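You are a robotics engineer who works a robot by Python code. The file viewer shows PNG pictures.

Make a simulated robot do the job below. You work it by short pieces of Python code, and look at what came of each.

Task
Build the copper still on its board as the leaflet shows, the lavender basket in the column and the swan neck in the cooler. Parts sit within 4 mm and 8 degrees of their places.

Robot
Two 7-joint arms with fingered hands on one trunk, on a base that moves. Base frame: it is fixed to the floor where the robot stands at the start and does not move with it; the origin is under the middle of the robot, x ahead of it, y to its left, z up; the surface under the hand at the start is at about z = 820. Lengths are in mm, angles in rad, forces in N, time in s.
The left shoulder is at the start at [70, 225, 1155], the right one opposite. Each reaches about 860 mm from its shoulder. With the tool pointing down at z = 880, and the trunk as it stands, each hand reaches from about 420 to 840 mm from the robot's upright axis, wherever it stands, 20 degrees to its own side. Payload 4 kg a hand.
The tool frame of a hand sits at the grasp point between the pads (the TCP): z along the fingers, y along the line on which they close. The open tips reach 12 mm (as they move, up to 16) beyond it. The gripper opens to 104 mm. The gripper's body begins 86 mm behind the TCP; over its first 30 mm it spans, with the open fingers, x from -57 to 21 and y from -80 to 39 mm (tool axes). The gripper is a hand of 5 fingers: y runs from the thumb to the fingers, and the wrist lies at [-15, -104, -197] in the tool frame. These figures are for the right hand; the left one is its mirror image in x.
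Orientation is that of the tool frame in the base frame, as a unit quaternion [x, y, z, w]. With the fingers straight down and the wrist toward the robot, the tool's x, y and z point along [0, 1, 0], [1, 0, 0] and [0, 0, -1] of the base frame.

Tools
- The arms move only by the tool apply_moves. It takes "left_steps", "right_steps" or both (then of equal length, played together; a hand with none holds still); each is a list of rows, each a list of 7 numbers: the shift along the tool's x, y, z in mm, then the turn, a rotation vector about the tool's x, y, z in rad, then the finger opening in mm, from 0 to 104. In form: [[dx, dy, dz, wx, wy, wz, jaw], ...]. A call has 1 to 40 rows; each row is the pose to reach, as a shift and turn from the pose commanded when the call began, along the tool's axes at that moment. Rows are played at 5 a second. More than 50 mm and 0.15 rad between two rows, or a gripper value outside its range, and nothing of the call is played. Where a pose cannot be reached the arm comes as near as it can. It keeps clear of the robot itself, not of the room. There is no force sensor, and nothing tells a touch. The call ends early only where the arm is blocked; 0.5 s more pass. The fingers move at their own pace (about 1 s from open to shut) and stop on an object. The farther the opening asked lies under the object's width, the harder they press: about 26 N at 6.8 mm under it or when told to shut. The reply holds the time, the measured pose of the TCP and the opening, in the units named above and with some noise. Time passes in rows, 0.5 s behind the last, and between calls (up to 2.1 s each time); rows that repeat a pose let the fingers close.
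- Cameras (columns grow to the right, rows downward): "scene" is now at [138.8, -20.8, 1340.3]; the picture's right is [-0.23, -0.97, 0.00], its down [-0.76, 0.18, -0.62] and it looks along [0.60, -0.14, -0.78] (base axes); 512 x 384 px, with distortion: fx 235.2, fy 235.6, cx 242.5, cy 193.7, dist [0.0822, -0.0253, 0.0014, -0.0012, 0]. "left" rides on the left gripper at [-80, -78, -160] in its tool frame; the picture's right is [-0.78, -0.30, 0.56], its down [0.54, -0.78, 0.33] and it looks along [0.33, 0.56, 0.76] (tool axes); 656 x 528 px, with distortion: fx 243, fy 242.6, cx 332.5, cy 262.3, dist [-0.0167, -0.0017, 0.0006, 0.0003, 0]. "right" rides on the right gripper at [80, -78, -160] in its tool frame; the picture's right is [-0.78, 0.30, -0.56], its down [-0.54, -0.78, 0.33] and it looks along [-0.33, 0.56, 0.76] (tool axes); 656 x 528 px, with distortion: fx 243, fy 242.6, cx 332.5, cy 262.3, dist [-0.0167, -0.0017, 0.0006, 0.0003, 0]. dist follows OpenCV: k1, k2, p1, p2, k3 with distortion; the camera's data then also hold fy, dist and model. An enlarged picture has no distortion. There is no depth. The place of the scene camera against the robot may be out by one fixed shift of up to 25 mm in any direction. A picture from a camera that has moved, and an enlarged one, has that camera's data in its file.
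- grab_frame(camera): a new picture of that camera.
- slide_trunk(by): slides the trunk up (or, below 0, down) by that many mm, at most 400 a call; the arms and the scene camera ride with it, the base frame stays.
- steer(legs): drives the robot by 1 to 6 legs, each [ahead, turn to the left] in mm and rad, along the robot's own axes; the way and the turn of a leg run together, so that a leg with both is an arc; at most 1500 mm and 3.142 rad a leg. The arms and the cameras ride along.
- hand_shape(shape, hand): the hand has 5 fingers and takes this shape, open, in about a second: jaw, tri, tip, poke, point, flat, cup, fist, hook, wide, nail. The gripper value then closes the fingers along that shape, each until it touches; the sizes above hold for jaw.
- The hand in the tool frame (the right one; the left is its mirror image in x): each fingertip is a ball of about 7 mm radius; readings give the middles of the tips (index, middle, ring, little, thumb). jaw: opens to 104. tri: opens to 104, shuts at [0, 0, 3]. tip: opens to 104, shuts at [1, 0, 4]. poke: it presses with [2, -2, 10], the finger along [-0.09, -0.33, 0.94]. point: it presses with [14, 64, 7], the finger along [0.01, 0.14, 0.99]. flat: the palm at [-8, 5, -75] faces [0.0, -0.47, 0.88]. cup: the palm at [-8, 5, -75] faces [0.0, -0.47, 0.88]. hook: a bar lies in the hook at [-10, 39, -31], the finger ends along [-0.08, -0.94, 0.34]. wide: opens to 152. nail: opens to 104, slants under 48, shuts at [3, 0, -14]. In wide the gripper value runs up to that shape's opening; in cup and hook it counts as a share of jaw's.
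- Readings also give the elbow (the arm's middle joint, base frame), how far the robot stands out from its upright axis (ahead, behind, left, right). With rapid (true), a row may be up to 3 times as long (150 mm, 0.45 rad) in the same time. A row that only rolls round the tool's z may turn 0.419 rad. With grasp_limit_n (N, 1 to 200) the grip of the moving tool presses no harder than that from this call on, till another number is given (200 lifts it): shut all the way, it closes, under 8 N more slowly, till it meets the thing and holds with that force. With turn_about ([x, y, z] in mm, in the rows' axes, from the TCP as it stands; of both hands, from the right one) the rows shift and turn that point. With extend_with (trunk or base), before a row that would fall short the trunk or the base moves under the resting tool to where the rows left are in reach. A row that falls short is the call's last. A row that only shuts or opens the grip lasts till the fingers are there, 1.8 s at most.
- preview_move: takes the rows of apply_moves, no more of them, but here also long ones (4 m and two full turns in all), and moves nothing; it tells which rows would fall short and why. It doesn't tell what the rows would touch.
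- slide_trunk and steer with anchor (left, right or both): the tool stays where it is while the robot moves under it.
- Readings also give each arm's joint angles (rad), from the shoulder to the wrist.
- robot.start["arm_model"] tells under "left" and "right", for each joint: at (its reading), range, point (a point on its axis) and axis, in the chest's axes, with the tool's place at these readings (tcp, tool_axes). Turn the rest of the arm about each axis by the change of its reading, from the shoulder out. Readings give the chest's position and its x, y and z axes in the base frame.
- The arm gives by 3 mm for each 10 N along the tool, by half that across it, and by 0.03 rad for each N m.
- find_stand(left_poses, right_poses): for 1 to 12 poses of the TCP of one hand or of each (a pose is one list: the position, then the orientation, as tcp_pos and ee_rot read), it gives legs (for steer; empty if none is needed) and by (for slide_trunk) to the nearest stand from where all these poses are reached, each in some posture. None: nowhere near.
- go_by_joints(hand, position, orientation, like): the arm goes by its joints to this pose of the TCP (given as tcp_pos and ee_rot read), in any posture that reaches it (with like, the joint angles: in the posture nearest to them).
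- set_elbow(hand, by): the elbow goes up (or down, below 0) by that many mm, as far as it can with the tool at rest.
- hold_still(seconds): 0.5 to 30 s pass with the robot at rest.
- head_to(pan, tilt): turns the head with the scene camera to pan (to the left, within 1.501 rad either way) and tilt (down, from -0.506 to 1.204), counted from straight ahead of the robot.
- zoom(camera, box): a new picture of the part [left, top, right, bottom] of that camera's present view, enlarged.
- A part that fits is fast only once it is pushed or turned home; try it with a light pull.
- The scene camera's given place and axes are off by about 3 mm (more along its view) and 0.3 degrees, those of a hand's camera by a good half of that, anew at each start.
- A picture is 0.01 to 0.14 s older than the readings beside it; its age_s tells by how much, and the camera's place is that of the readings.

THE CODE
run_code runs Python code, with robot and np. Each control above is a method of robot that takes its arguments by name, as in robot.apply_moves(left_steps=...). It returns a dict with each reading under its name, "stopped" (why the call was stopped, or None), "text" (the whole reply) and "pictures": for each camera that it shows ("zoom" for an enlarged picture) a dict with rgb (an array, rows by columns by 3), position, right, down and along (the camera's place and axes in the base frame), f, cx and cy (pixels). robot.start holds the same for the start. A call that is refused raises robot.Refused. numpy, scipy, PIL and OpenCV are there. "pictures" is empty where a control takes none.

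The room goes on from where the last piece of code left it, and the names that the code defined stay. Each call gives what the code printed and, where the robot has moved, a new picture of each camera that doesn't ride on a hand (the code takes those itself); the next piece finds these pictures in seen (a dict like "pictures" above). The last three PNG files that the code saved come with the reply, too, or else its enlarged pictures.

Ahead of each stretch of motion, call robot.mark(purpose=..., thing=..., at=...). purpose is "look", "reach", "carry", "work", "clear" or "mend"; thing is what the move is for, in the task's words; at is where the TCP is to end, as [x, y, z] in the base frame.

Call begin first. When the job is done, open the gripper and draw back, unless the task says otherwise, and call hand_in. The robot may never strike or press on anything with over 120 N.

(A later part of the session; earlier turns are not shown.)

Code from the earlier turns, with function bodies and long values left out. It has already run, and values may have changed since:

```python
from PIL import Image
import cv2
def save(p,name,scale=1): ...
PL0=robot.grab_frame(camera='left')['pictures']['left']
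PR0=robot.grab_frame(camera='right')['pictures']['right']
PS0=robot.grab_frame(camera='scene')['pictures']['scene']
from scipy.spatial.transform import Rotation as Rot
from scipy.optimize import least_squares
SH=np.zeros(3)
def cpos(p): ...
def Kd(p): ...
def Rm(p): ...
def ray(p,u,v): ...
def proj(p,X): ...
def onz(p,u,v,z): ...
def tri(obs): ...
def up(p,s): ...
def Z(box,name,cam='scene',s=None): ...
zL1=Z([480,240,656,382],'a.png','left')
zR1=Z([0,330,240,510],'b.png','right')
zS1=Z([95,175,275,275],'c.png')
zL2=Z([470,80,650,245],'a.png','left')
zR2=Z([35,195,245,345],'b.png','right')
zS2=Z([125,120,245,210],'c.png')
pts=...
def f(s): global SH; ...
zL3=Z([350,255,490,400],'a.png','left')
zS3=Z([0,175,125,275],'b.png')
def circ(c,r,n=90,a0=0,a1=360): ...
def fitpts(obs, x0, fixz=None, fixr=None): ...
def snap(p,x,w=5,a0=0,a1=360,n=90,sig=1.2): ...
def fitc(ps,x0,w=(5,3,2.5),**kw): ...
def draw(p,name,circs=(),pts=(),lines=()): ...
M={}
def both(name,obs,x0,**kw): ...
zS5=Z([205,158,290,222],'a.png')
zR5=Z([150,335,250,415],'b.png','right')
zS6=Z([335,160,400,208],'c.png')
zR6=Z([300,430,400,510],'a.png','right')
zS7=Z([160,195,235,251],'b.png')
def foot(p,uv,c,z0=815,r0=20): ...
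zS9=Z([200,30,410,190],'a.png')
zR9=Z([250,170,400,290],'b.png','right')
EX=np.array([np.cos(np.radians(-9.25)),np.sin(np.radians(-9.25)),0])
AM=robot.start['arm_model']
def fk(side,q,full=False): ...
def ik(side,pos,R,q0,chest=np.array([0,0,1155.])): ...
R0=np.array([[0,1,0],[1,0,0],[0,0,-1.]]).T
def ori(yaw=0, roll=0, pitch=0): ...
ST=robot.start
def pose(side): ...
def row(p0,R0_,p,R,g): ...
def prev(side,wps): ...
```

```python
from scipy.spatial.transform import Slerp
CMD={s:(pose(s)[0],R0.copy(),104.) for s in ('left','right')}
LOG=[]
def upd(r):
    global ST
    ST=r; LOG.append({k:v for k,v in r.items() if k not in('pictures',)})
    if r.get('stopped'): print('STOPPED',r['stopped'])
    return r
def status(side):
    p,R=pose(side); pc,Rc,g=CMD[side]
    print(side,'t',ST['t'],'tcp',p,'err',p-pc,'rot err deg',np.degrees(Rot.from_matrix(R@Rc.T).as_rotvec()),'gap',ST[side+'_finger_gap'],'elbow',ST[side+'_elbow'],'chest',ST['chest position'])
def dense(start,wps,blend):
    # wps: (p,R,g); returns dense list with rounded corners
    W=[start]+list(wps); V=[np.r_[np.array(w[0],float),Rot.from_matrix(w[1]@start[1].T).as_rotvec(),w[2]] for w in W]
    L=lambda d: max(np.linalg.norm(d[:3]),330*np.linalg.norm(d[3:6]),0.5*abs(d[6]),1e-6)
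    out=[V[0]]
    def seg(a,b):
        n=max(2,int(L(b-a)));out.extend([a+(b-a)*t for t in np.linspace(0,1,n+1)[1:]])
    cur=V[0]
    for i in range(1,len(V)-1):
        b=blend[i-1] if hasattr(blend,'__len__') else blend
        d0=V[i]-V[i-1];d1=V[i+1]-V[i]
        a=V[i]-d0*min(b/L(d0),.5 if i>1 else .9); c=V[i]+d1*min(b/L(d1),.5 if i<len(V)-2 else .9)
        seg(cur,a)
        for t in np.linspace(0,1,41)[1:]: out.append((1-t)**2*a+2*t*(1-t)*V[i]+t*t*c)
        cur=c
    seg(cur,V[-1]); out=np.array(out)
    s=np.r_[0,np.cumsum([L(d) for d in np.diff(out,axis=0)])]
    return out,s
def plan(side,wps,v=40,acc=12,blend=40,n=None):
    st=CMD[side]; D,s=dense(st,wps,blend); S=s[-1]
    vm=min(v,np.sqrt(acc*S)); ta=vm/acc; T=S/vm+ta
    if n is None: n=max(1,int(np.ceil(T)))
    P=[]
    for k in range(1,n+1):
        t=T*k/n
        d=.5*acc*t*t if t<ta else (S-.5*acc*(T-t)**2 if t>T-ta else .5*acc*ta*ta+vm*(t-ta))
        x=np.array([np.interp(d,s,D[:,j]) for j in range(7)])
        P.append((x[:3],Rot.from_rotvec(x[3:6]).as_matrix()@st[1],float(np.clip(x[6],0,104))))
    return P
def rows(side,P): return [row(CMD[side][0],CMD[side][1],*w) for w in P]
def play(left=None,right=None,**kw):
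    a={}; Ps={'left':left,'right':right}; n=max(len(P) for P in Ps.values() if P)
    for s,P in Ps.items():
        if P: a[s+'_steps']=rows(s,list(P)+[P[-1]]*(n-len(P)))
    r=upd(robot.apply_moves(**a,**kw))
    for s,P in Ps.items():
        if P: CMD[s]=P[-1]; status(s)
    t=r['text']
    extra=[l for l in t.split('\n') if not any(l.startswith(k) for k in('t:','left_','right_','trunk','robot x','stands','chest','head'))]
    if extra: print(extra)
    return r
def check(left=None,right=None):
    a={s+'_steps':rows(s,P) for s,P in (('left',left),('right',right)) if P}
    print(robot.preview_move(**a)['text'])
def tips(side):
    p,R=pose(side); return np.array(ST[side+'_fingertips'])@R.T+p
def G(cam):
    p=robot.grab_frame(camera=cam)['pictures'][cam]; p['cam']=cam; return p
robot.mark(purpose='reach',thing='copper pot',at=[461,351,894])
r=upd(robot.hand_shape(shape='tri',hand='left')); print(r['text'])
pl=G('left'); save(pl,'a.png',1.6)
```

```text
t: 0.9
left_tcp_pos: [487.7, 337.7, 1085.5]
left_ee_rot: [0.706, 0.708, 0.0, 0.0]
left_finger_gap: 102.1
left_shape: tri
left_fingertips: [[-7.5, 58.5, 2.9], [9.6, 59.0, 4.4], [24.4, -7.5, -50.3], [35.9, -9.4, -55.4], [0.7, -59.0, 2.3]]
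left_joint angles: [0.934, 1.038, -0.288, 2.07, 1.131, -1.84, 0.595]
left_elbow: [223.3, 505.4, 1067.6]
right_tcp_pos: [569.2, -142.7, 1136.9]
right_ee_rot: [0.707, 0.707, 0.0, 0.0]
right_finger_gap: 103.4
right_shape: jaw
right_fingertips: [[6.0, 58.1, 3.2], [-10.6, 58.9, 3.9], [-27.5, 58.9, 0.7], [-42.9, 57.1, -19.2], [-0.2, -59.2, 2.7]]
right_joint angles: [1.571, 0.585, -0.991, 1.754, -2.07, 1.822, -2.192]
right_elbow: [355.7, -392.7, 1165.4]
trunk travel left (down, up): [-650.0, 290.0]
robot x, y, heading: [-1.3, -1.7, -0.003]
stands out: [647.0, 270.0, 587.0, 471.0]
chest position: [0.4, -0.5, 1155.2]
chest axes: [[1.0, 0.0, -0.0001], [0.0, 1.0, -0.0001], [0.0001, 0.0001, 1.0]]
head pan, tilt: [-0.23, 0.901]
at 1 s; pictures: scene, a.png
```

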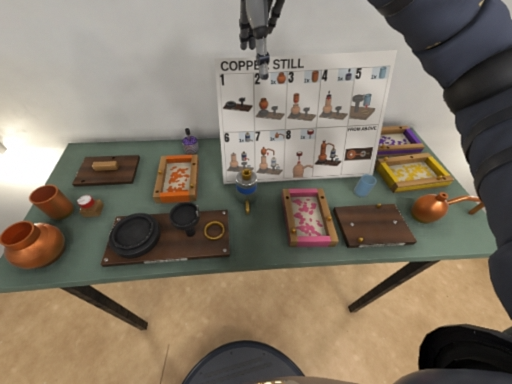

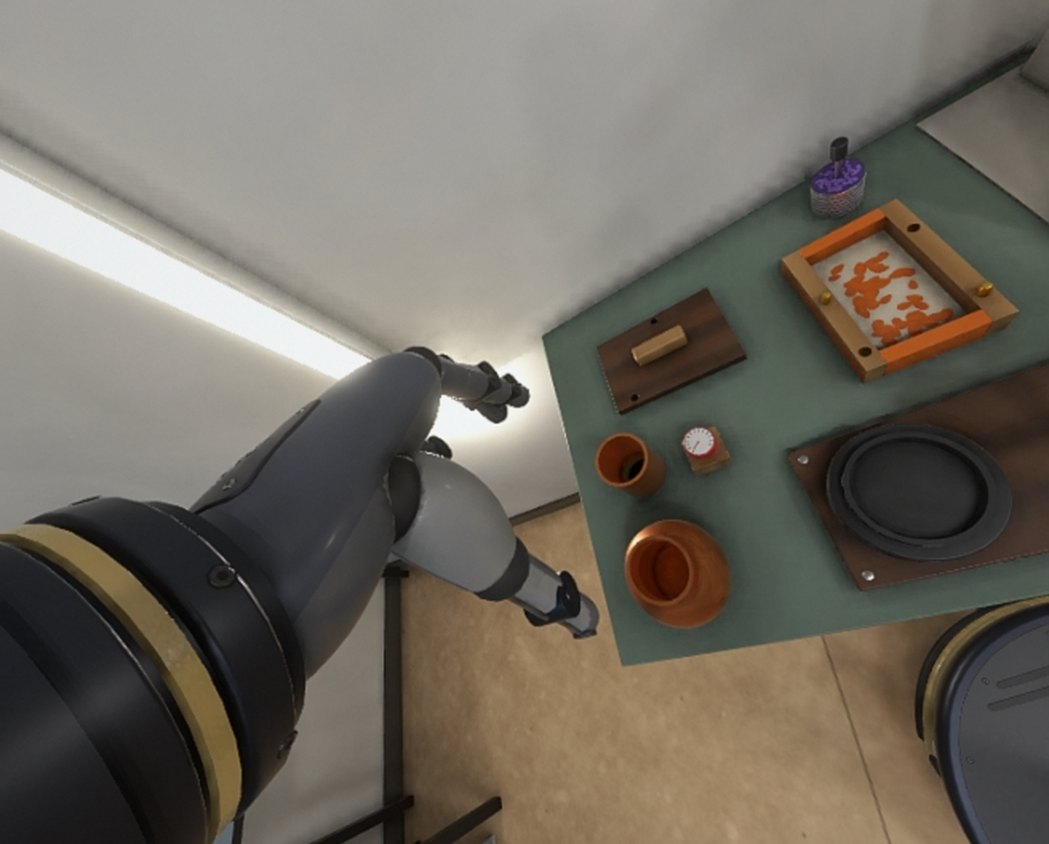

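```python
robot.mark(purpose='reach',thing='copper pot',at=[461,351,893])
RL=ori(-20)
P=plan('left',[([461,351,1000],RL,85),([461,351,935],RL,80)])
print(len(P)); play(left=P)
pl1=G('left'); save(pl1,'a.png',1.6); ps1=G('scene')
zS10=Z([0,150,160,280],'b.png')
```

```text
8
left t 3.0 tcp [460.4 350.5 936.1] err [-0.6 -0.5  1.1] rot err deg [ 0.19  0.13 -0.2 ] gap 78.7 elbow [103.5, 534.3, 1041.8] chest [-0.2, -0.0, 1154.1]
["left joints allow a turn about the tool's z of: [3.316, -1.222]"]
at 3 s; pictures: scene, a.png, b.png
```

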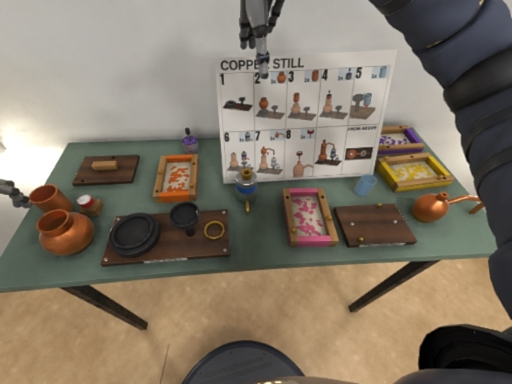

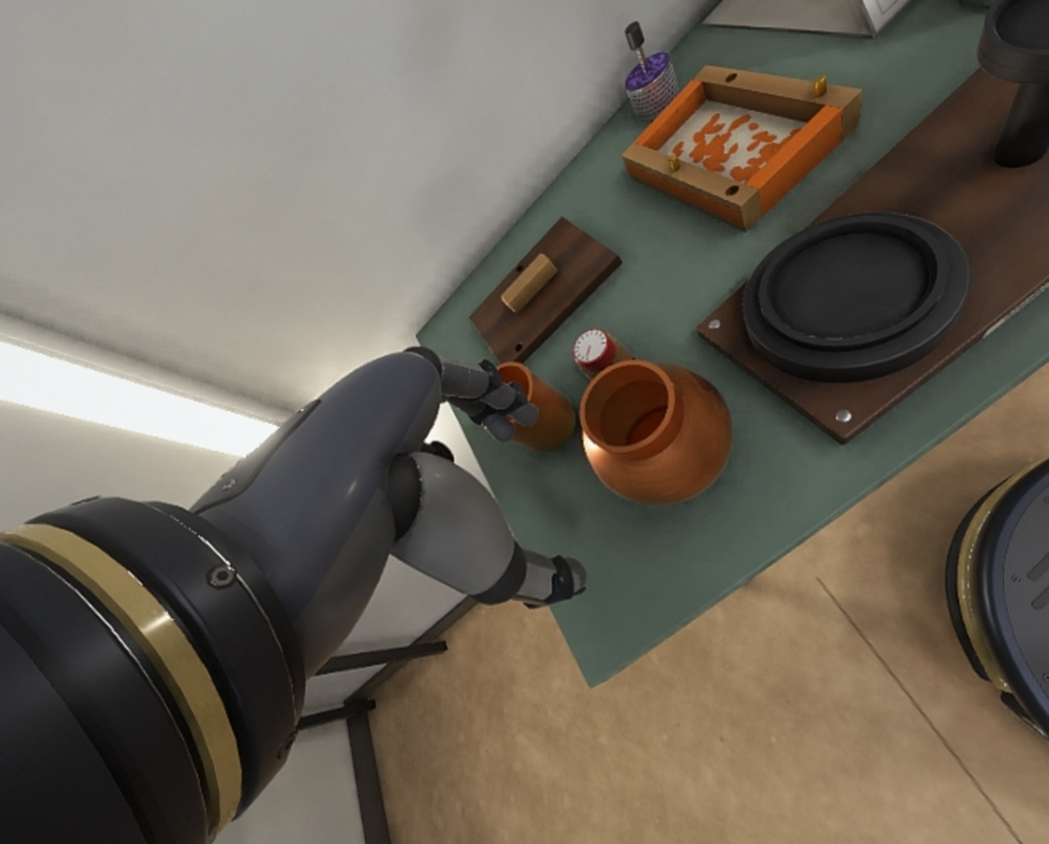

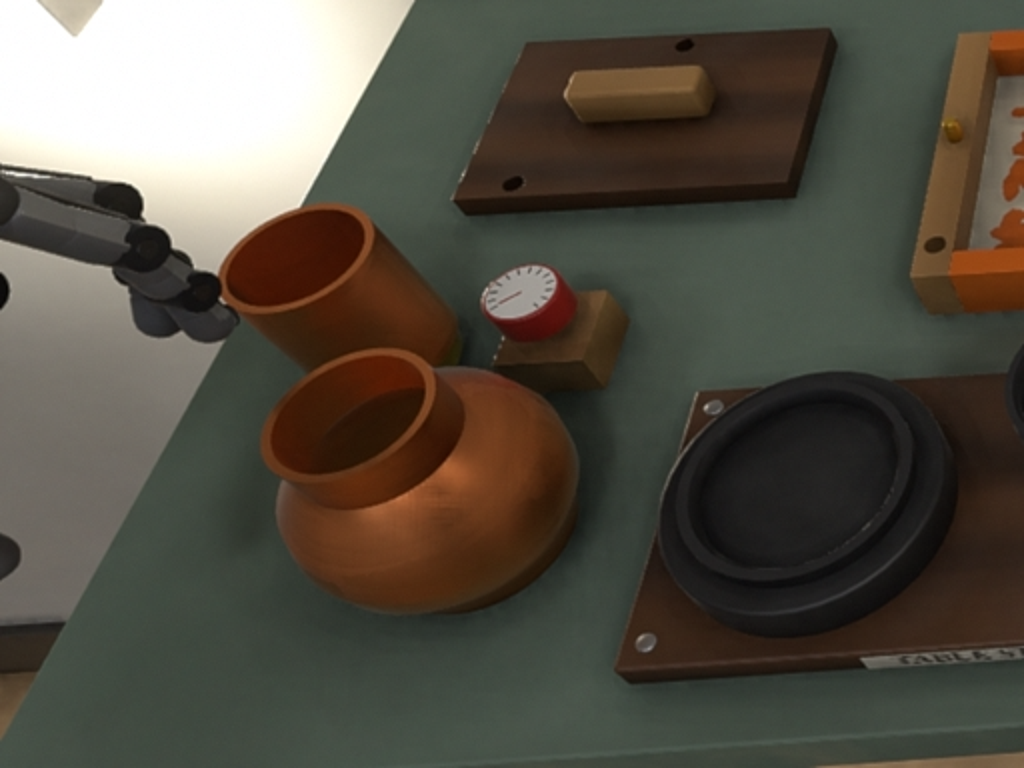

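```python
print(LOG[-1]['text'])
zL10=Z([300,190,480,335],'a.png','left')
zL11=Z([420,110,630,290],'b.png','left')
d=np.abs(np.array(ps1['rgb'],float)-np.array(PS0['rgb'],float)).sum(2); Image.fromarray(np.clip(d*2,0,255).astype(np.uint8)).resize((1024,768)).save('c.png')
```

```text
t: 3.0
left_tcp_pos: [460.4, 350.5, 936.1]
left_ee_rot: [0.82, 0.572, 0.0, -0.002]
left_finger_gap: 78.7
left_shape: tri
left_fingertips: [[-8.7, 45.5, 4.1], [9.0, 46.5, 4.2], [25.4, -6.9, -56.3], [35.6, -7.8, -62.4], [-0.1, -43.4, 3.9]]
left_joint angles: [0.124, 1.216, 0.024, 2.124, 1.225, -1.25, 0.183]
left_elbow: [103.5, 534.3, 1041.8]
right_tcp_pos: [569.4, -142.7, 1136.7]
right_ee_rot: [0.707, 0.707, 0.0, 0.0]
right_finger_gap: 103.4
right_shape: jaw
right_fingertips: [[6.0, 58.1, 3.2], [-10.6, 58.9, 3.9], [-27.5, 58.9, 0.7], [-42.9, 57.1, -19.2], [-0.2, -59.2, 2.7]]
right_joint angles: [1.573, 0.583, -0.991, 1.752, -2.07, 1.824, -2.194]
right_elbow: [354.6, -393.6, 1167.0]
left joints allow a turn about the tool's z of: [3.316, -1.222]
trunk travel left (down, up): [-650.0, 290.0]
robot x, y, heading: [-1.3, -1.7, -0.003]
stands out: [647.0, 270.0, 612.0, 471.0]
chest position: [-0.2, -0.0, 1154.1]
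chest axes: [[1.0, 0.0, -0.0001], [0.0, 1.0, -0.0001], [0.0001, 0.0001, 1.0]]
head pan, tilt: [-0.23, 0.901]
at 3 s; pictures: a.png, b.png, c.png
```

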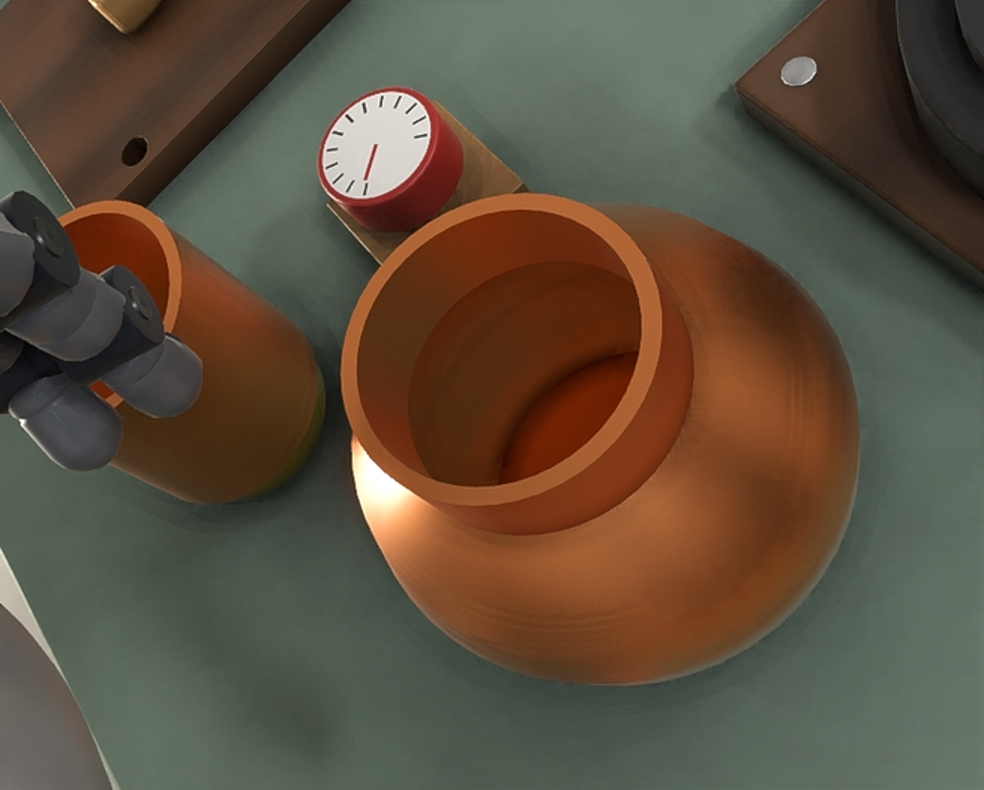

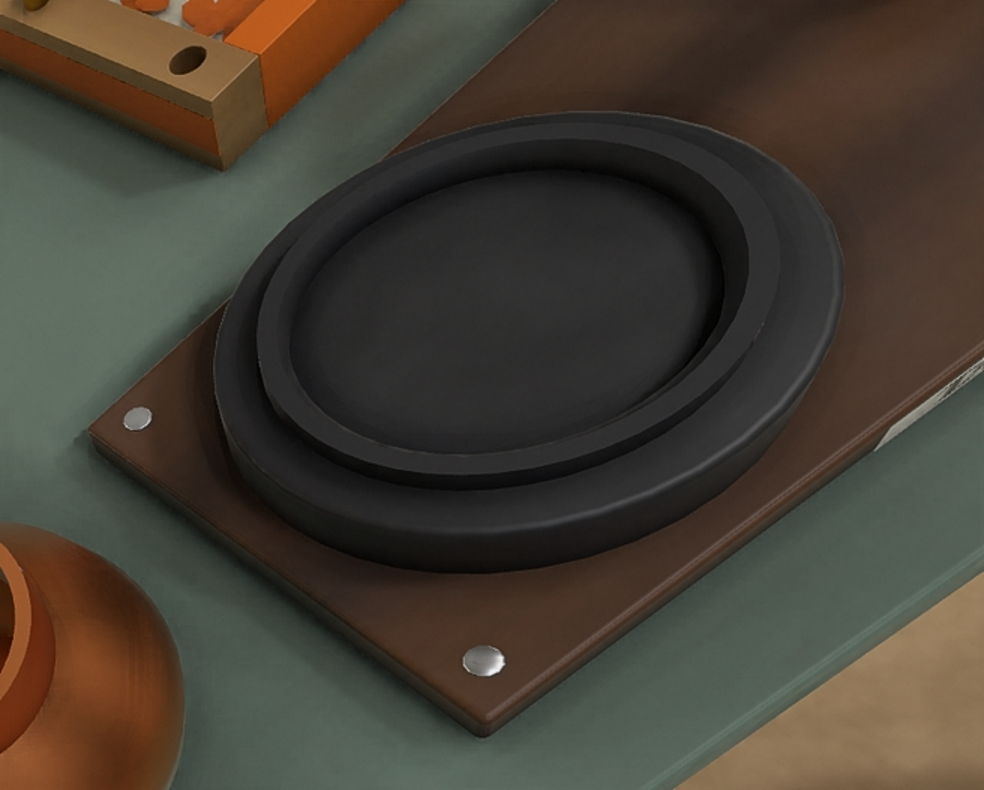

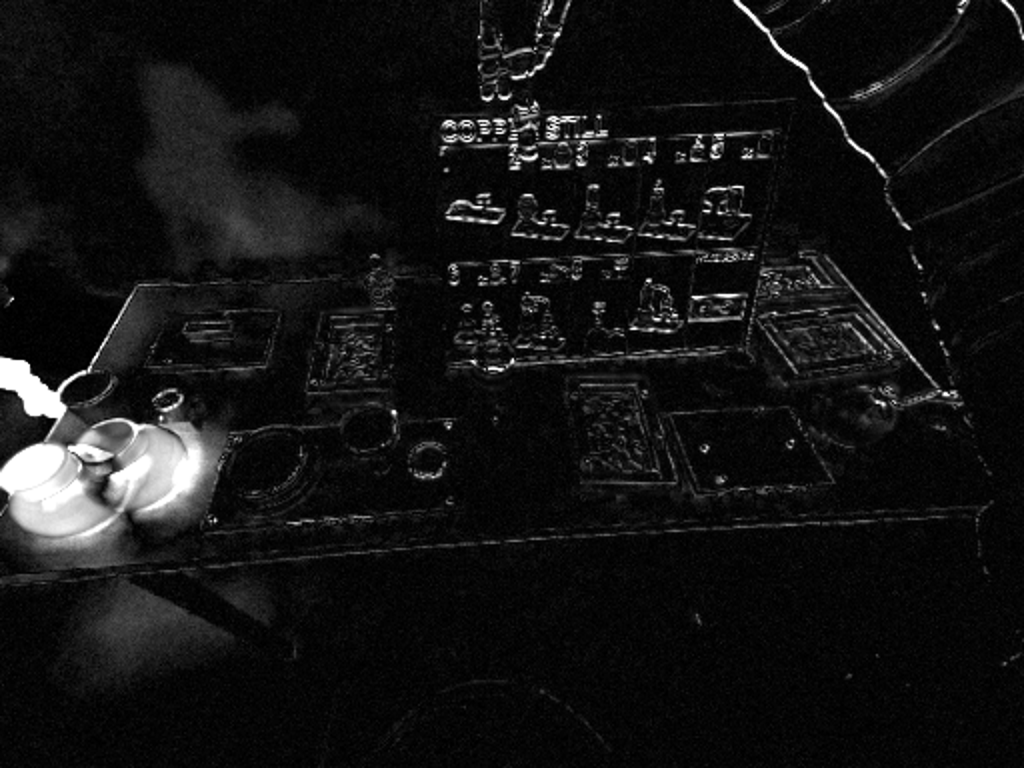

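```python
zL12=Z([375,0,560,150],'a.png','left')
both('pot2O',[(zL10,[(341,370),(520,194),(662,320),(480,505)]),(zS10,[(261,445),(385,348),(437,385),(315,483)])],[475,300,900,27.5])
both('pot2I',[(zL10,[(357,370),(520,210),(642,320),(480,486)]),(zS10,[(271,445),(385,356),(426,385),(315,473)])],[475,300,900,24.5])
print(fitc([zL10],M['pot2O'],fixz=899.5),fitc([zL10],M['pot2O'],fixr=27.5))
print(tri([(zL11,137,418.5),(zL1,118,263.5),(zS1,128,348.5)]),tri([(zL11,484,661),(zL1,338,646.5),(zS1,64,575.5)]))
draw(zL11,'b.png',[M['seatI'],M['seatO']]); draw(zL10,'c.png',[M['pot2I'],M['pot2O'],M['colO'],M['colI'],M['thO']],pts=tips('left'))
```

```text
pot2O [473.55 290.12 904.33  27.53] 0.26 [473.94 289.81 904.84  27.4 ] 0.09
pot2I [473.07 290.04 905.17  24.35] 0.25 [473.43 289.94 905.35  24.42] 0.21
(array([477.31, 289.41, 899.5 ,  28.2 ]), 0.0480345115728511) (array([474.4 , 289.71, 904.39,  27.5 ]), 0.05208685459590967)
(array([503.16, 201.84, 829.94]), [1.9987605142414162, 1.7549079187628416, 1.381639620184181]) (array([403.49, 217.36, 828.28]), [1.9752393477255792, 1.875258468005552, 1.0239404344776988])
at 3 s; pictures: a.png, b.png, c.png
```

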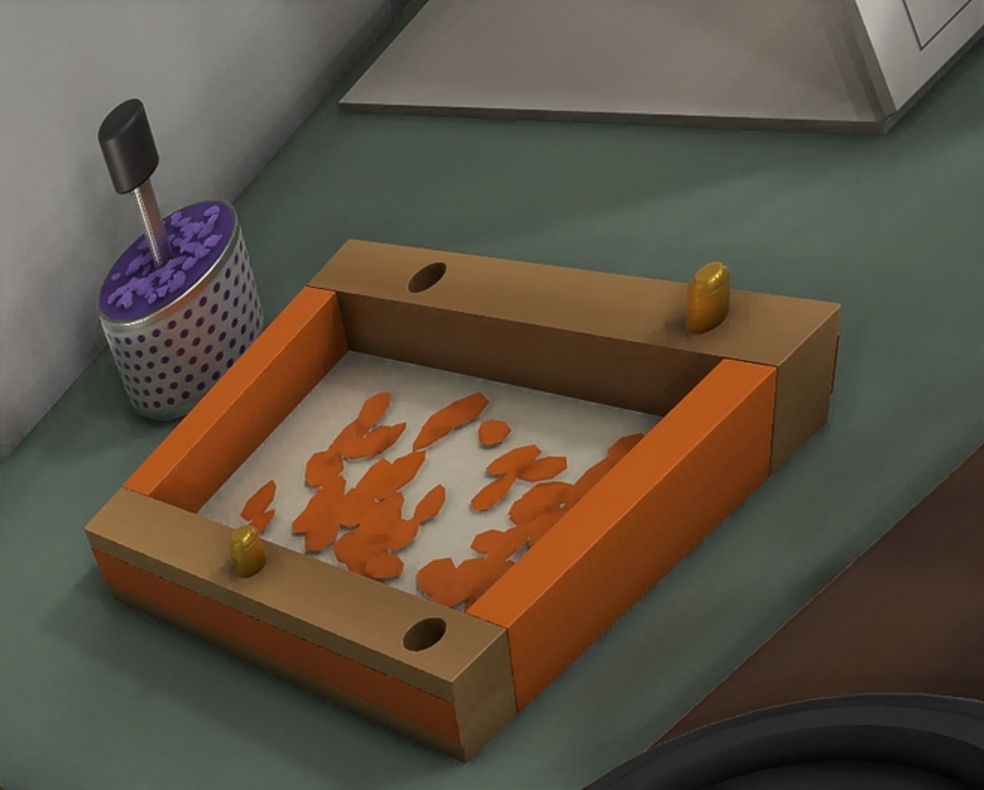

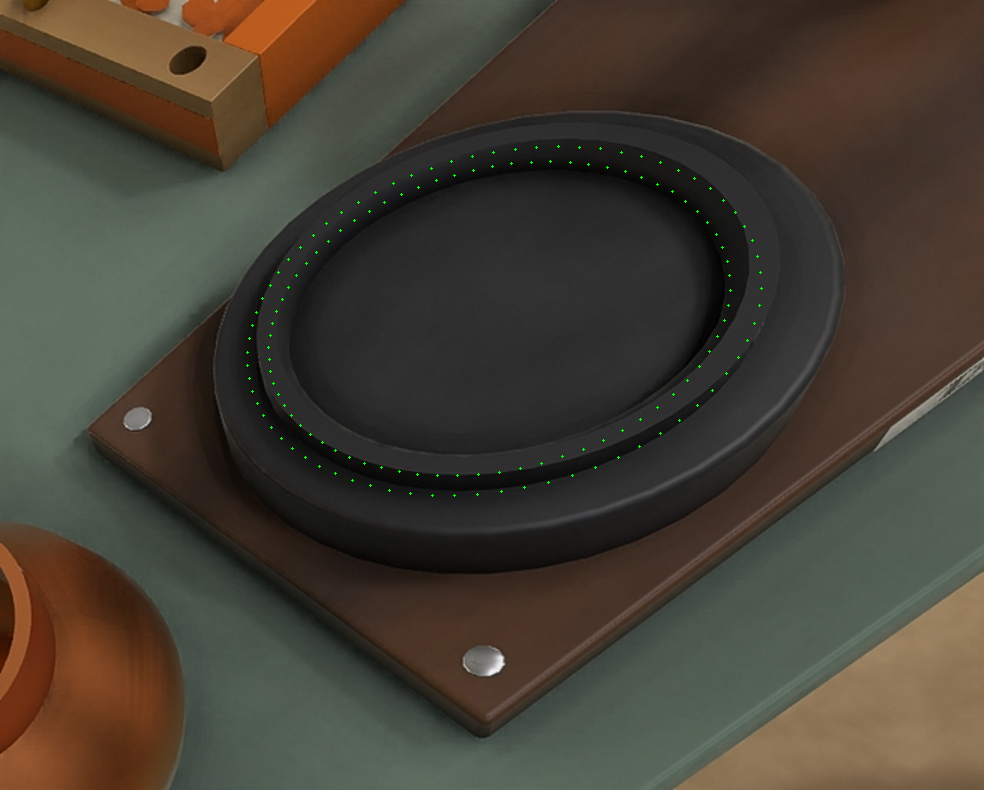

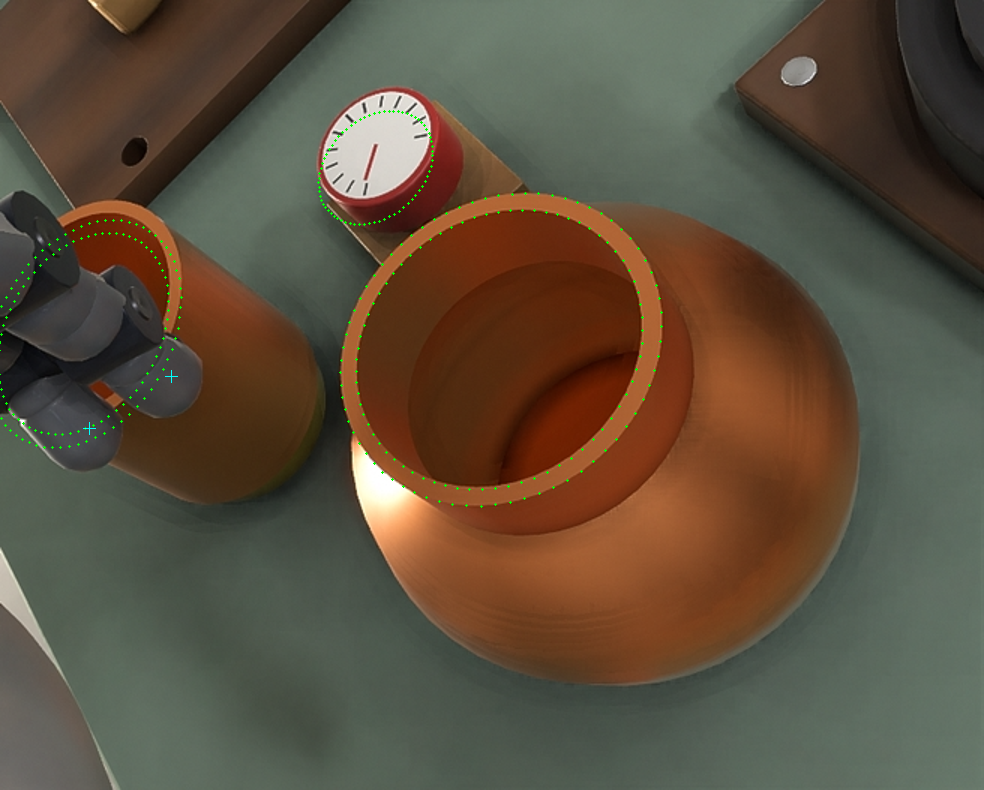

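```python
CAL={c:np.zeros(6) for c in ('scene','left','right')}
VN={}
def vkey(p): return (p['cam'],)+tuple(np.round(p['position'],1))+tuple(np.round(p['along'],4))
def R_raw(p):
    if '_R' not in p:
        Mx=np.array([p['right'],p['down'],p['along']],float); U,_,Vt=np.linalg.svd(Mx); p['_R']=U@Vt; p['_k']=vkey(p)
    return p['_R']
def Rm(p):
    R=R_raw(p); return Rot.from_rotvec(CAL[p['cam']][3:]+VN.get(p['_k'],np.zeros(6))[3:]).as_matrix()@R
def cpos(p):
    R=R_raw(p); t=CAL[p['cam']][:3]
    return np.array(p['position'],float)+(t if p['cam']=='scene' else R.T@t)+VN.get(p['_k'],np.zeros(6))[:3]
def nrm(p,uv):
    K,d=Kd(p); x=cv2.undistortPoints(np.array(uv,float).reshape(-1,1,2),K,d)[:,0]; x=np.c_[x,np.ones(len(x))]; return x/np.linalg.norm(x,axis=1)[:,None]
for k,uv in dict(holeN=(424,634),holeF=(427,277),cFL=(84,529),cFR=(349,239),cNL=(453,683),cNR=(841,303),knob=(121,120)).items(): pts[k].append((zL12,)+uv)
pts['sFL'].append((zL11,137,418.5)); pts['sNL'].append((zL11,484,661))
pts['lidhole']=[(zL10,134.5,151.5),(zS10,513,183.5),(zS3,648,47.5)]
pts['leafR']=[(zS6,548,215.5),(zR6,604,101.5)]
pts['leafTL']=[(zS9,103,202),(zR9,298,304)]
pts['yel']=[(zS6,939,353),(zR6,707,487)]
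pts['yel2']=[(zS6,719,50),(zR6,792,79)]
pts['pinF']=[(zS7,505,148),(zR1,200,327)]
pts['pinN']=[(zS7,500,226),(zR1,130,391)]
pts['blk']=[(zS3,621,286),(zL3,562,213),(zL10,327,205)]
pts['blk2']=[(zS3,740,280),(zL3,685,169),(zL10,524,184)]
pts['foot']=[(zS2,264,709),(zL2,372,765),(zL12,467,761)]
CO={}
def addc(name,p,x=None,w=2.5,a0=0,a1=360):
    x=M[name] if x is None else x
    CO.setdefault(name,[]).append((p,np.array(snap(p,x,w,a0,a1,n=48))))
def addman(name,p,uv,fixr=None,a0=0,a1=360):
    x,e=fitpts([(p,uv)],M[name],fixz=M[name][2]); x,e=fitc([(p,a0,a1)],x,w=(4,2.5),fixz=M[name][2]); addc(name,p,x,2.5,a0,a1); return x,e
CAL['scene'][:3]=SH
for k,ps in dict(potO=[zL3,zS3],potI=[zL3,zS3],colO=[zL3,zS3],colI=[zL3,zS3],seatI=[zL1,zS1],seatO=[zL1,zS1],cupI=[zR1,zS1],ringO=[zR1,zS7],ringI=[zR1,zS7],inletO=[zS5,zR5],inletI=[zS5,zR5],glassO=[zS6,zR6],pot2O=[zL10,zS10],pot2I=[zL10,zS10]).items():
    for p in ps: addc(k,p,w=4)
print(addman('seatI',zL11,[(289,365),(450,454),(640,410),(749,265),(700,165),(570,138),(400,185)]))
print(addman('seatO',zL11,[(257,350),(450,475),(640,432),(765,330),(570,123),(400,167)]))
SAME=[('sFL','sNL'),('sFL','sFR'),('sFL','sNR'),('cFL','cFR'),('cFL','cNL'),('cFL','cNR'),('cFL','holeN'),('cFL','holeF'),('cFL','yel'),('cFL','yel2'),('potO','pot2O'),('potI','pot2I'),('potO','potI'),('colO','colI'),('seatO','seatI'),('ringO','ringI')]
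PT={}
KNOWN=[]  # (p,u,v,X,sigma)
def BA(verbose=True):
    cams=['scene','left','right']; pk=list(pts); ck=list(CO)
    O=[(i,p,nrm(p,[(u,v)])[0]) for i,k in enumerate(pk) for p,u,v in pts[k]]
    C=[(i,p,nrm(p,uv)) for i,k in enumerate(ck) for p,uv in CO[k] if len(uv)>3]
    Kn=[(p,nrm(p,[(u,v)])[0],X,s) for p,u,v,X,s in KNOWN]
    views={}
    for p in [o[1] for o in O+C]+[o[0] for o in Kn]: R_raw(p); views[p['_k']]=p
    vk=list(views)
    x0=np.r_[np.concatenate([CAL[c] for c in cams]),np.concatenate([VN.get(k,np.zeros(6)) for k in vk]),np.concatenate([tri(pts[k])[0] for k in pk]),np.concatenate([M[k] for k in ck])]
    nv=18+6*len(vk); npt=nv+3*len(pk)
    def g(x):
        for i,c in enumerate(cams): CAL[c]=x[6*i:6*i+6].copy()
        for i,k in enumerate(vk): VN[k]=x[18+6*i:24+6*i].copy()
        PR={k:(cpos(p),Rm(p)) for k,p in views.items()}
        X=x[nv:npt].reshape(-1,3);Cc=x[npt:].reshape(-1,4)
        r=[CAL['scene'][:3]/15,CAL['scene'][3:]/.004]+[CAL[c]/np.r_[1.3,1.3,2,.0025,.0025,.0025] for c in cams[1:]]
        r+=[VN[k]/np.r_[.25,.25,.25,.0006,.0006,.0006] for k in vk]
        for i,p,d in O:
            c,R=PR[p['_k']]; v=R@(X[i]-c); e=np.cross(v/np.linalg.norm(v),d)/.0006; r.append(e/np.sqrt(1+np.linalg.norm(e)/3))
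        for p,d,Xk,s in Kn:
            c,R=PR[p['_k']]; r.append(np.cross(R@(Xk-c),d)/s)
        for i,p,d in C:
            c,R=PR[p['_k']]; D=d@R; q=Cc[i]; P=c+D*((q[2]-c[2])/D[:,2])[:,None]
            e=(np.hypot(P[:,0]-q[0],P[:,1]-q[1])-q[3])/(0.0007*np.linalg.norm(q[:3]-c)); r.append(e/np.sqrt(1+np.abs(e))*np.sqrt(6/len(e)))
        zz={**{k:X[i,2] for i,k in enumerate(pk)},**{k:Cc[i,2] for i,k in enumerate(ck)}}
        r.append([(zz[a]-zz[b])/.3 for a,b in SAME])
        return np.concatenate(r)
    s=least_squares(g,x0,x_scale='jac',max_nfev=40); g(s.x)
    cov=np.sqrt(np.diag(np.linalg.pinv(s.jac.T@s.jac)))
    for i,k in enumerate(pk): PT[k]=s.x[nv+3*i:nv+3*i+3]
    for i,k in enumerate(ck): M[k]=s.x[npt+4*i:npt+4*i+4]
    print('cost',s.cost)
    for i,c in enumerate(cams): print(c,CAL[c][:3],np.degrees(CAL[c][3:]),'sd',cov[6*i:6*i+3])
    if verbose:
        for k in pk: print(k,PT[k],np.round(tri(pts[k])[1],2))
    for i,k in enumerate(ck): print(k,M[k],'sd',cov[npt+4*i:npt+4*i+3])
BA()
```

```text
(array([446.38, 152.81, 852.95,  38.68]), 0.12258093258102676)
(array([447.1 , 153.05, 852.37,  43.4 ]), 0.0634335881531598)
cost 224.67731799107435
scene [ -7.34   3.73 -16.22] [ 0.17 -0.01  0.03] sd [1.54 1.42 1.55]
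left [-0.5   0.4  -2.49] [ 0.1  -0.32  0.06] sd [0.93 0.94 1.3 ]
right [-2.21  0.07 -1.28] [0.04 0.18 0.15] sd [1.11 1.05 1.32]
holeN [553.91 109.41 848.57] [0.16 0.17 0.09 0.09]
holeF [632.96   7.6  848.46] [0.1  0.19 0.17 0.09]
cFL [686.33  96.42 848.37] [0.15 0.28 0.41 0.21]
cFR [670.08  -6.38 848.31] [0.07 0.14 0.14 0.11]
cNL [538.43 119.81 848.23] [0.39 0.18 0.07 0.52]
cNR [522.29  16.7  848.36] [0.24 0.38 0.66 0.46]
knob [726.39   9.03 897.42] [0.41 0.2  0.51 0.17]
sFL [499.47 201.33 835.35] [0.09 0.09 0.01]
sNL [400.54 216.85 835.28] [0.19 0.17 0.12]
sFR [459.96 -46.2  835.32] [0.13 0.13]
sNR [361.1  -30.47 835.36] [0.13 0.13]
lidhole [648.23 302.03 832.74] [0.31 1.12 0.81]
leafR [ 499.8 -469.3  831.5] [0.14 0.14]
leafTL [ 692.74  -93.9  1059.46] [0.05 0.05]
yel [ 444.89 -500.15  848.32] [0.21 0.21]
yel2 [ 516.24 -505.35  848.39] [0.23 0.23]
pinF [425.31   9.59 929.35] [0.24 0.24]
pinN [411.13  11.65 929.83] [0.1 0.1]
blk [519.38 284.27 898.35] [12.15  4.93 15.5 ]
blk2 [530.23 252.24 841.34] [0.07 0.24 0.22]
foot [538.77 118.9  820.67] [0.1  0.12 0.06]
potO [457.03 347.09 908.19  27.05] sd [0.98 0.9  1.62]
potI [457.06 347.12 908.23  23.99] sd [0.98 0.9  1.62]
colO [562.83 336.88 894.69  26.98] sd [1.02 0.94 1.65]
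colI [562.85 336.92 894.72  23.89] sd [1.03 0.94 1.65]
seatI [441.72 157.45 861.91  37.75] sd [0.99 0.95 1.6 ]
seatO [441.9  157.65 861.76  42.05] sd [0.98 0.94 1.6 ]
cupI [423.76  38.32 911.21  26.96] sd [1.01 1.07 1.66]
ringO [414.19 -15.55 839.44  23.11] sd [1.08 1.15 1.7 ]
ringI [414.13 -15.52 839.42  20.22] sd [1.08 1.15 1.7 ]
inletO [ 505.62 -114.73  916.22   11.54] sd [1.1  1.28 1.59]
inletI [ 505.59 -114.45  916.43    8.73] sd [1.1  1.31 1.6 ]
glassO [ 450.93 -420.29  871.69   17.9 ] sd [1.43 2.22 1.77]
pot2O [470.67 289.89 908.2   27.11] sd [1.   0.88 1.63]
pot2I [470.61 289.94 908.29  24.08] sd [1.   0.88 1.64]
at 3 s; pictures: none, as the robot has not moved
```

```python
del pts['blk']; BA(False); print(PT['foot'],PT['sFL'],PT['knob'])
print('pot foot',foot(zS3,[(345,699),(420,676),(480,629),(522,550)],M['potO'],820,34))
print('neck low',foot(zL10,[(445,512),(520,535),(600,513),(660,455),(692,370)],M['pot2O'],889,27))
print('seat floor',foot(zL1,[(285,320),(330,245),(460,205),(600,240),(700,315),(726,390),(690,467),(560,520)],M['seatI'],854,36),foot(zL11,[(300,305),(400,208),(550,168),(680,200),(723,280),(700,352)],M['seatI'],854,36))
print('col foot',foot(zS3,[(480,338),(530,326),(570,293),(582,260)],M['colO'],820,22),'body low',foot(zS3,[(420,326),(450,332),(500,320),(545,291),(577,240)],M['colO'],832,27))
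```

```text
cost 59.80887060590976
scene [ -8.7    3.27 -16.73] [ 0.09 -0.02  0.05] sd [1.55 1.43 1.56]
left [-0.37  0.67 -2.88] [ 0.12 -0.34  0.06] sd [0.93 0.94 1.3 ]
right [-1.83  0.49 -1.18] [0.04 0.16 0.18] sd [1.12 1.05 1.32]
potO [456.68 347.17 906.96  27.14] sd [0.98 0.91 1.63]
potI [456.72 347.21 906.99  24.07] sd [0.98 0.9  1.63]
colO [562.79 336.94 893.54  27.05] sd [1.02 0.94 1.66]
colI [562.8  336.97 893.56  23.96] sd [1.03 0.94 1.66]
seatI [441.32 156.96 861.06  37.85] sd [0.99 0.95 1.61]
seatO [441.51 157.19 860.91  42.18] sd [0.98 0.95 1.6 ]
cupI [423.39  37.75 910.23  27.02] sd [1.01 1.08 1.67]
ringO [413.85 -16.29 838.47  23.15] sd [1.08 1.15 1.71]
ringI [413.78 -16.26 838.45  20.26] sd [1.08 1.15 1.71]
inletO [ 505.51 -115.6   915.38   11.57] sd [1.1  1.29 1.59]
inletI [ 505.48 -115.32  915.59    8.75] sd [1.1  1.31 1.61]
glassO [ 450.82 -421.87  870.92   17.95] sd [1.43 2.23 1.78]
pot2O [470.82 289.95 906.98  27.3 ] sd [1.   0.88 1.64]
pot2I [470.76 290.   907.06  24.24] sd [1.   0.88 1.65]
[538.63 118.39 819.76] [499.31 201.01 834.29] [726.52   8.46 896.87]
pot foot (array([819.23,  34.2 ]), np.float64(0.15862193264610625))
neck low (array([888.81,  27.24]), np.float64(0.41652384290793876))
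seat floor (array([853.64,  35.75]), np.float64(0.8402490346519329)) (array([854.69,  35.73]), np.float64(0.40256818164657204))
col foot (array([819.56,  21.56]), np.float64(0.8047287695080243)) body low (array([832.02,  26.37]), np.float64(0.4504720540279692))
at 3 s; pictures: none, as the robot has not moved
```

```python
robot.mark(purpose='reach',thing='copper pot',at=[471,290,902])
P=plan('left',[([471.2,290,935],RL,78),([471.2,290,901.5],RL,76)],v=25,acc=10,blend=18)
print(len(P)); play(left=P)
zL13=Z([270,215,450,400],'a.png','left'); zS11=Z([0,170,120,260],'b.png')
x=fitc([zL13],M['pot2I'],fixz=M['pot2I'][2]);print(x, tips('left'))
draw(zL13,'a.png',[M['pot2I'],M['pot2O']],pts=tips('left'));draw(zS11,'b.png',[M['pot2I'],M['pot2O']],pts=tips('left'))
```

```text
7
left t 4.9 tcp [470.4 290.  901.7] err [-0.8  0.   0.2] rot err deg [ 0.28  0.2  -0.11] gap 78.9 elbow [138.6, 508.8, 1000.2] chest [-0.2, -0.0, 1154.1]
["left joints allow a turn about the tool's z of: [3.491, -1.047]"]
(array([472.  , 290.05, 907.06,  24.01]), 0.044452193592544376) [[509.75 266.34 897.45]
 [517.14 282.48 897.3 ]
 [471.93 316.08 956.52]
 [475.53 325.8  964.26]
 [427.43 306.17 899.43]]
at 5 s; pictures: scene, a.png, b.png
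```

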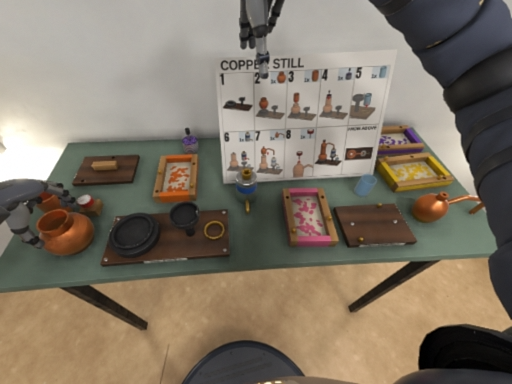

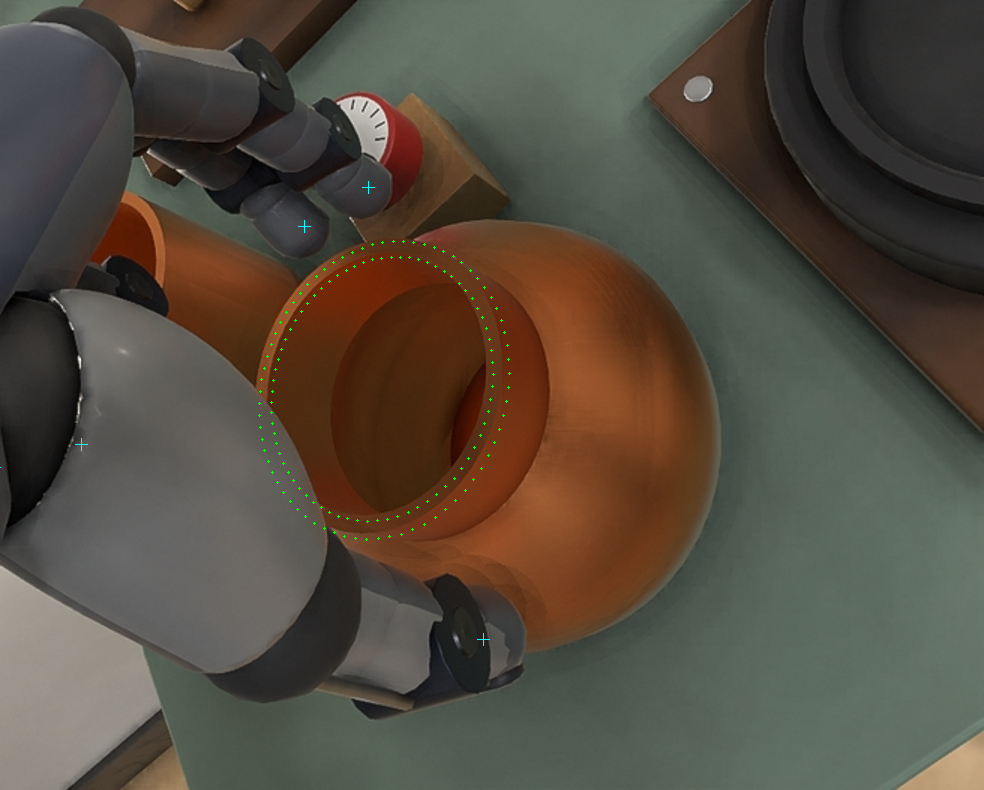

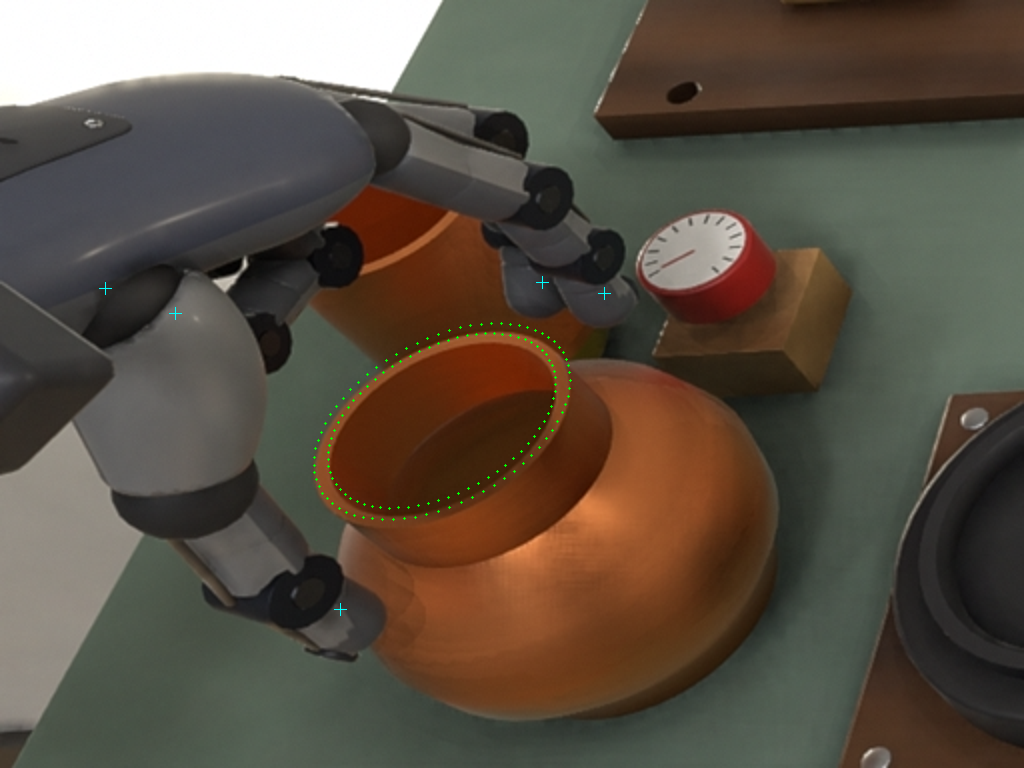

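```python
for p in (PS0,zS10,ps1,zS11): print(p['position'],np.array(p['along'])*1000,np.array(p['right'])*1000)
def grip(side,g,n=2,**kw):
    p,R,_=CMD[side]; return play(**{side:[(p,R,g)]*n},**kw)
grip('left',44,n=1)
print(ST['left_fingertips'])
zL14=Z([270,215,450,400],'a.png','left'); zS12=Z([0,170,120,260],'b.png')
x=fitc([zL14],M['pot2I'],w=(10,5,3),fixz=M['pot2I'][2]);print(x, tips('left'))
draw(zL14,'a.png',[M['pot2I'],M['pot2O']],pts=tips('left'));draw(zS12,'b.png',[M['pot2I'],M['pot2O'],M['thO']],pts=tips('left'))
```

```text
[ 138.8  -20.8 1340.3] [ 604.5 -141.4 -783.9] [-227.6 -973.8    0.1]
[ 138.8  -20.8 1338.8] [ 604.6 -141.4 -783.9] [-227.6 -973.8    0.1]
[ 138.8  -20.8 1338.8] [ 604.6 -141.4 -783.9] [-227.6 -973.8    0.1]
[ 138.8  -20.8 1338.8] [ 604.6 -141.4 -783.9] [-227.6 -973.7    0.1]
left t 6.4 tcp [470.6 290.1 901.5] err [-0.6  0.1  0. ] rot err deg [ 0.19  0.13 -0.11] gap 42.8 elbow [138.6, 508.8, 1000.2] chest [0.0, 0.1, 1154.1]
["left joints allow a turn about the tool's z of: [3.491, -1.047]"]
[[-9.5, 28.6, 3.8], [9.2, 27.4, 4.1], [25.6, -7.1, -61.4], [36.2, -7.3, -67.3], [0.5, -32.6, 3.0]]
(array([472.  , 290.55, 907.06,  24.17]), 0.056199257207197206) [[494.18 271.36 897.58]
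 [499.48 289.33 897.33]
 [472.88 316.38 962.98]
 [476.35 326.38 968.91]
 [440.15 301.79 898.61]]
at 6 s; pictures: scene, a.png, b.png
```

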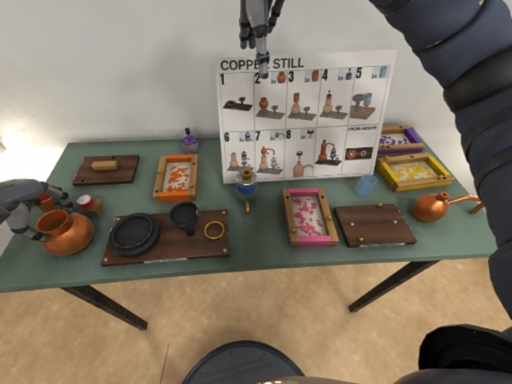

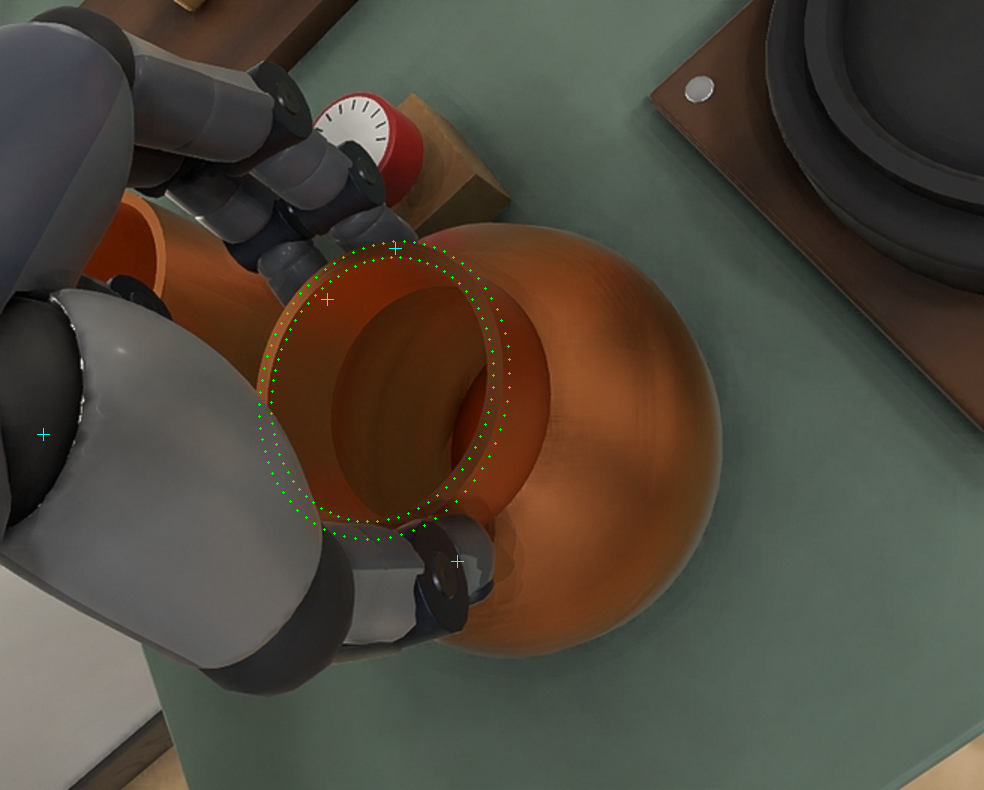

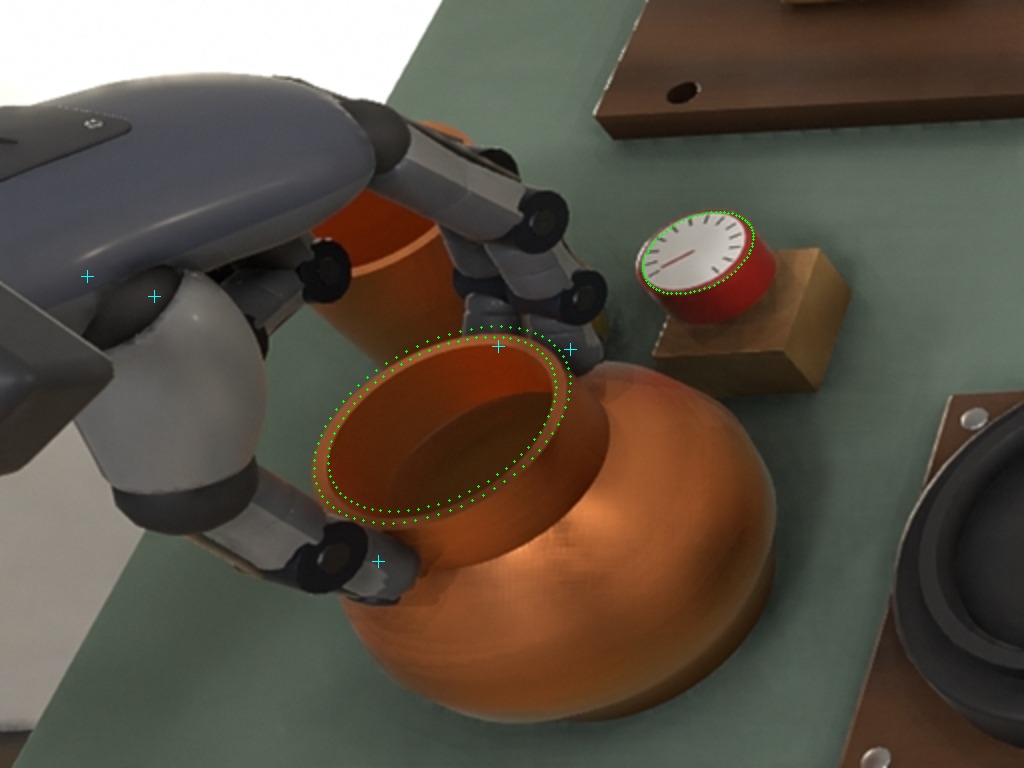

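```python
robot.mark(purpose='carry',thing='copper pot',at=[441,157,936])
P=plan('left',[([471.2,290,955],RL,42)],v=22,acc=8)
play(left=P); print(ST['left_fingertips'])
zL15=Z([270,215,450,400],'a.png','left'); zS13=Z([0,150,120,250],'b.png')
dz=np.r_[0,0,53.5,0]
x=fitc([zL15],M['pot2I']+dz,w=(10,5,3),fixr=24.1);print(x, tips('left'))
ft=np.r_[M['pot2I'][:2],819.5,34.2]+dz
draw(zL15,'a.png',[M['pot2I']+dz,M['pot2O']+dz,ft],pts=tips('left'));draw(zS13,'b.png',[M['pot2I']+dz,M['pot2O']+dz,ft],pts=tips('left'))
```

```text
left t 8.1 tcp [470.4 290.9 954.4] err [-0.8  0.9 -0.6] rot err deg [ 0.28  0.2  -0.2 ] gap 44.4 elbow [159.1, 511.0, 1018.1] chest [0.1, 0.2, 1154.1]
["left joints allow a turn about the tool's z of: [3.491, -2.269]"]
[[-9.5, 28.6, 3.8], [9.2, 27.4, 4.1], [24.8, -4.3, -65.6], [36.6, -4.9, -69.9], [0.5, -32.6, 3.0]]
(array([470.34, 291.31, 960.96,  24.1 ]), 0.08320364720322004) [[ 493.95  272.13  950.43]
 [ 499.28  290.09  950.2 ]
 [ 475.15  315.34 1020.11]
 [ 478.68  326.6  1024.45]
 [ 439.97  302.64  951.56]]
at 8 s; pictures: scene, a.png, b.png
```

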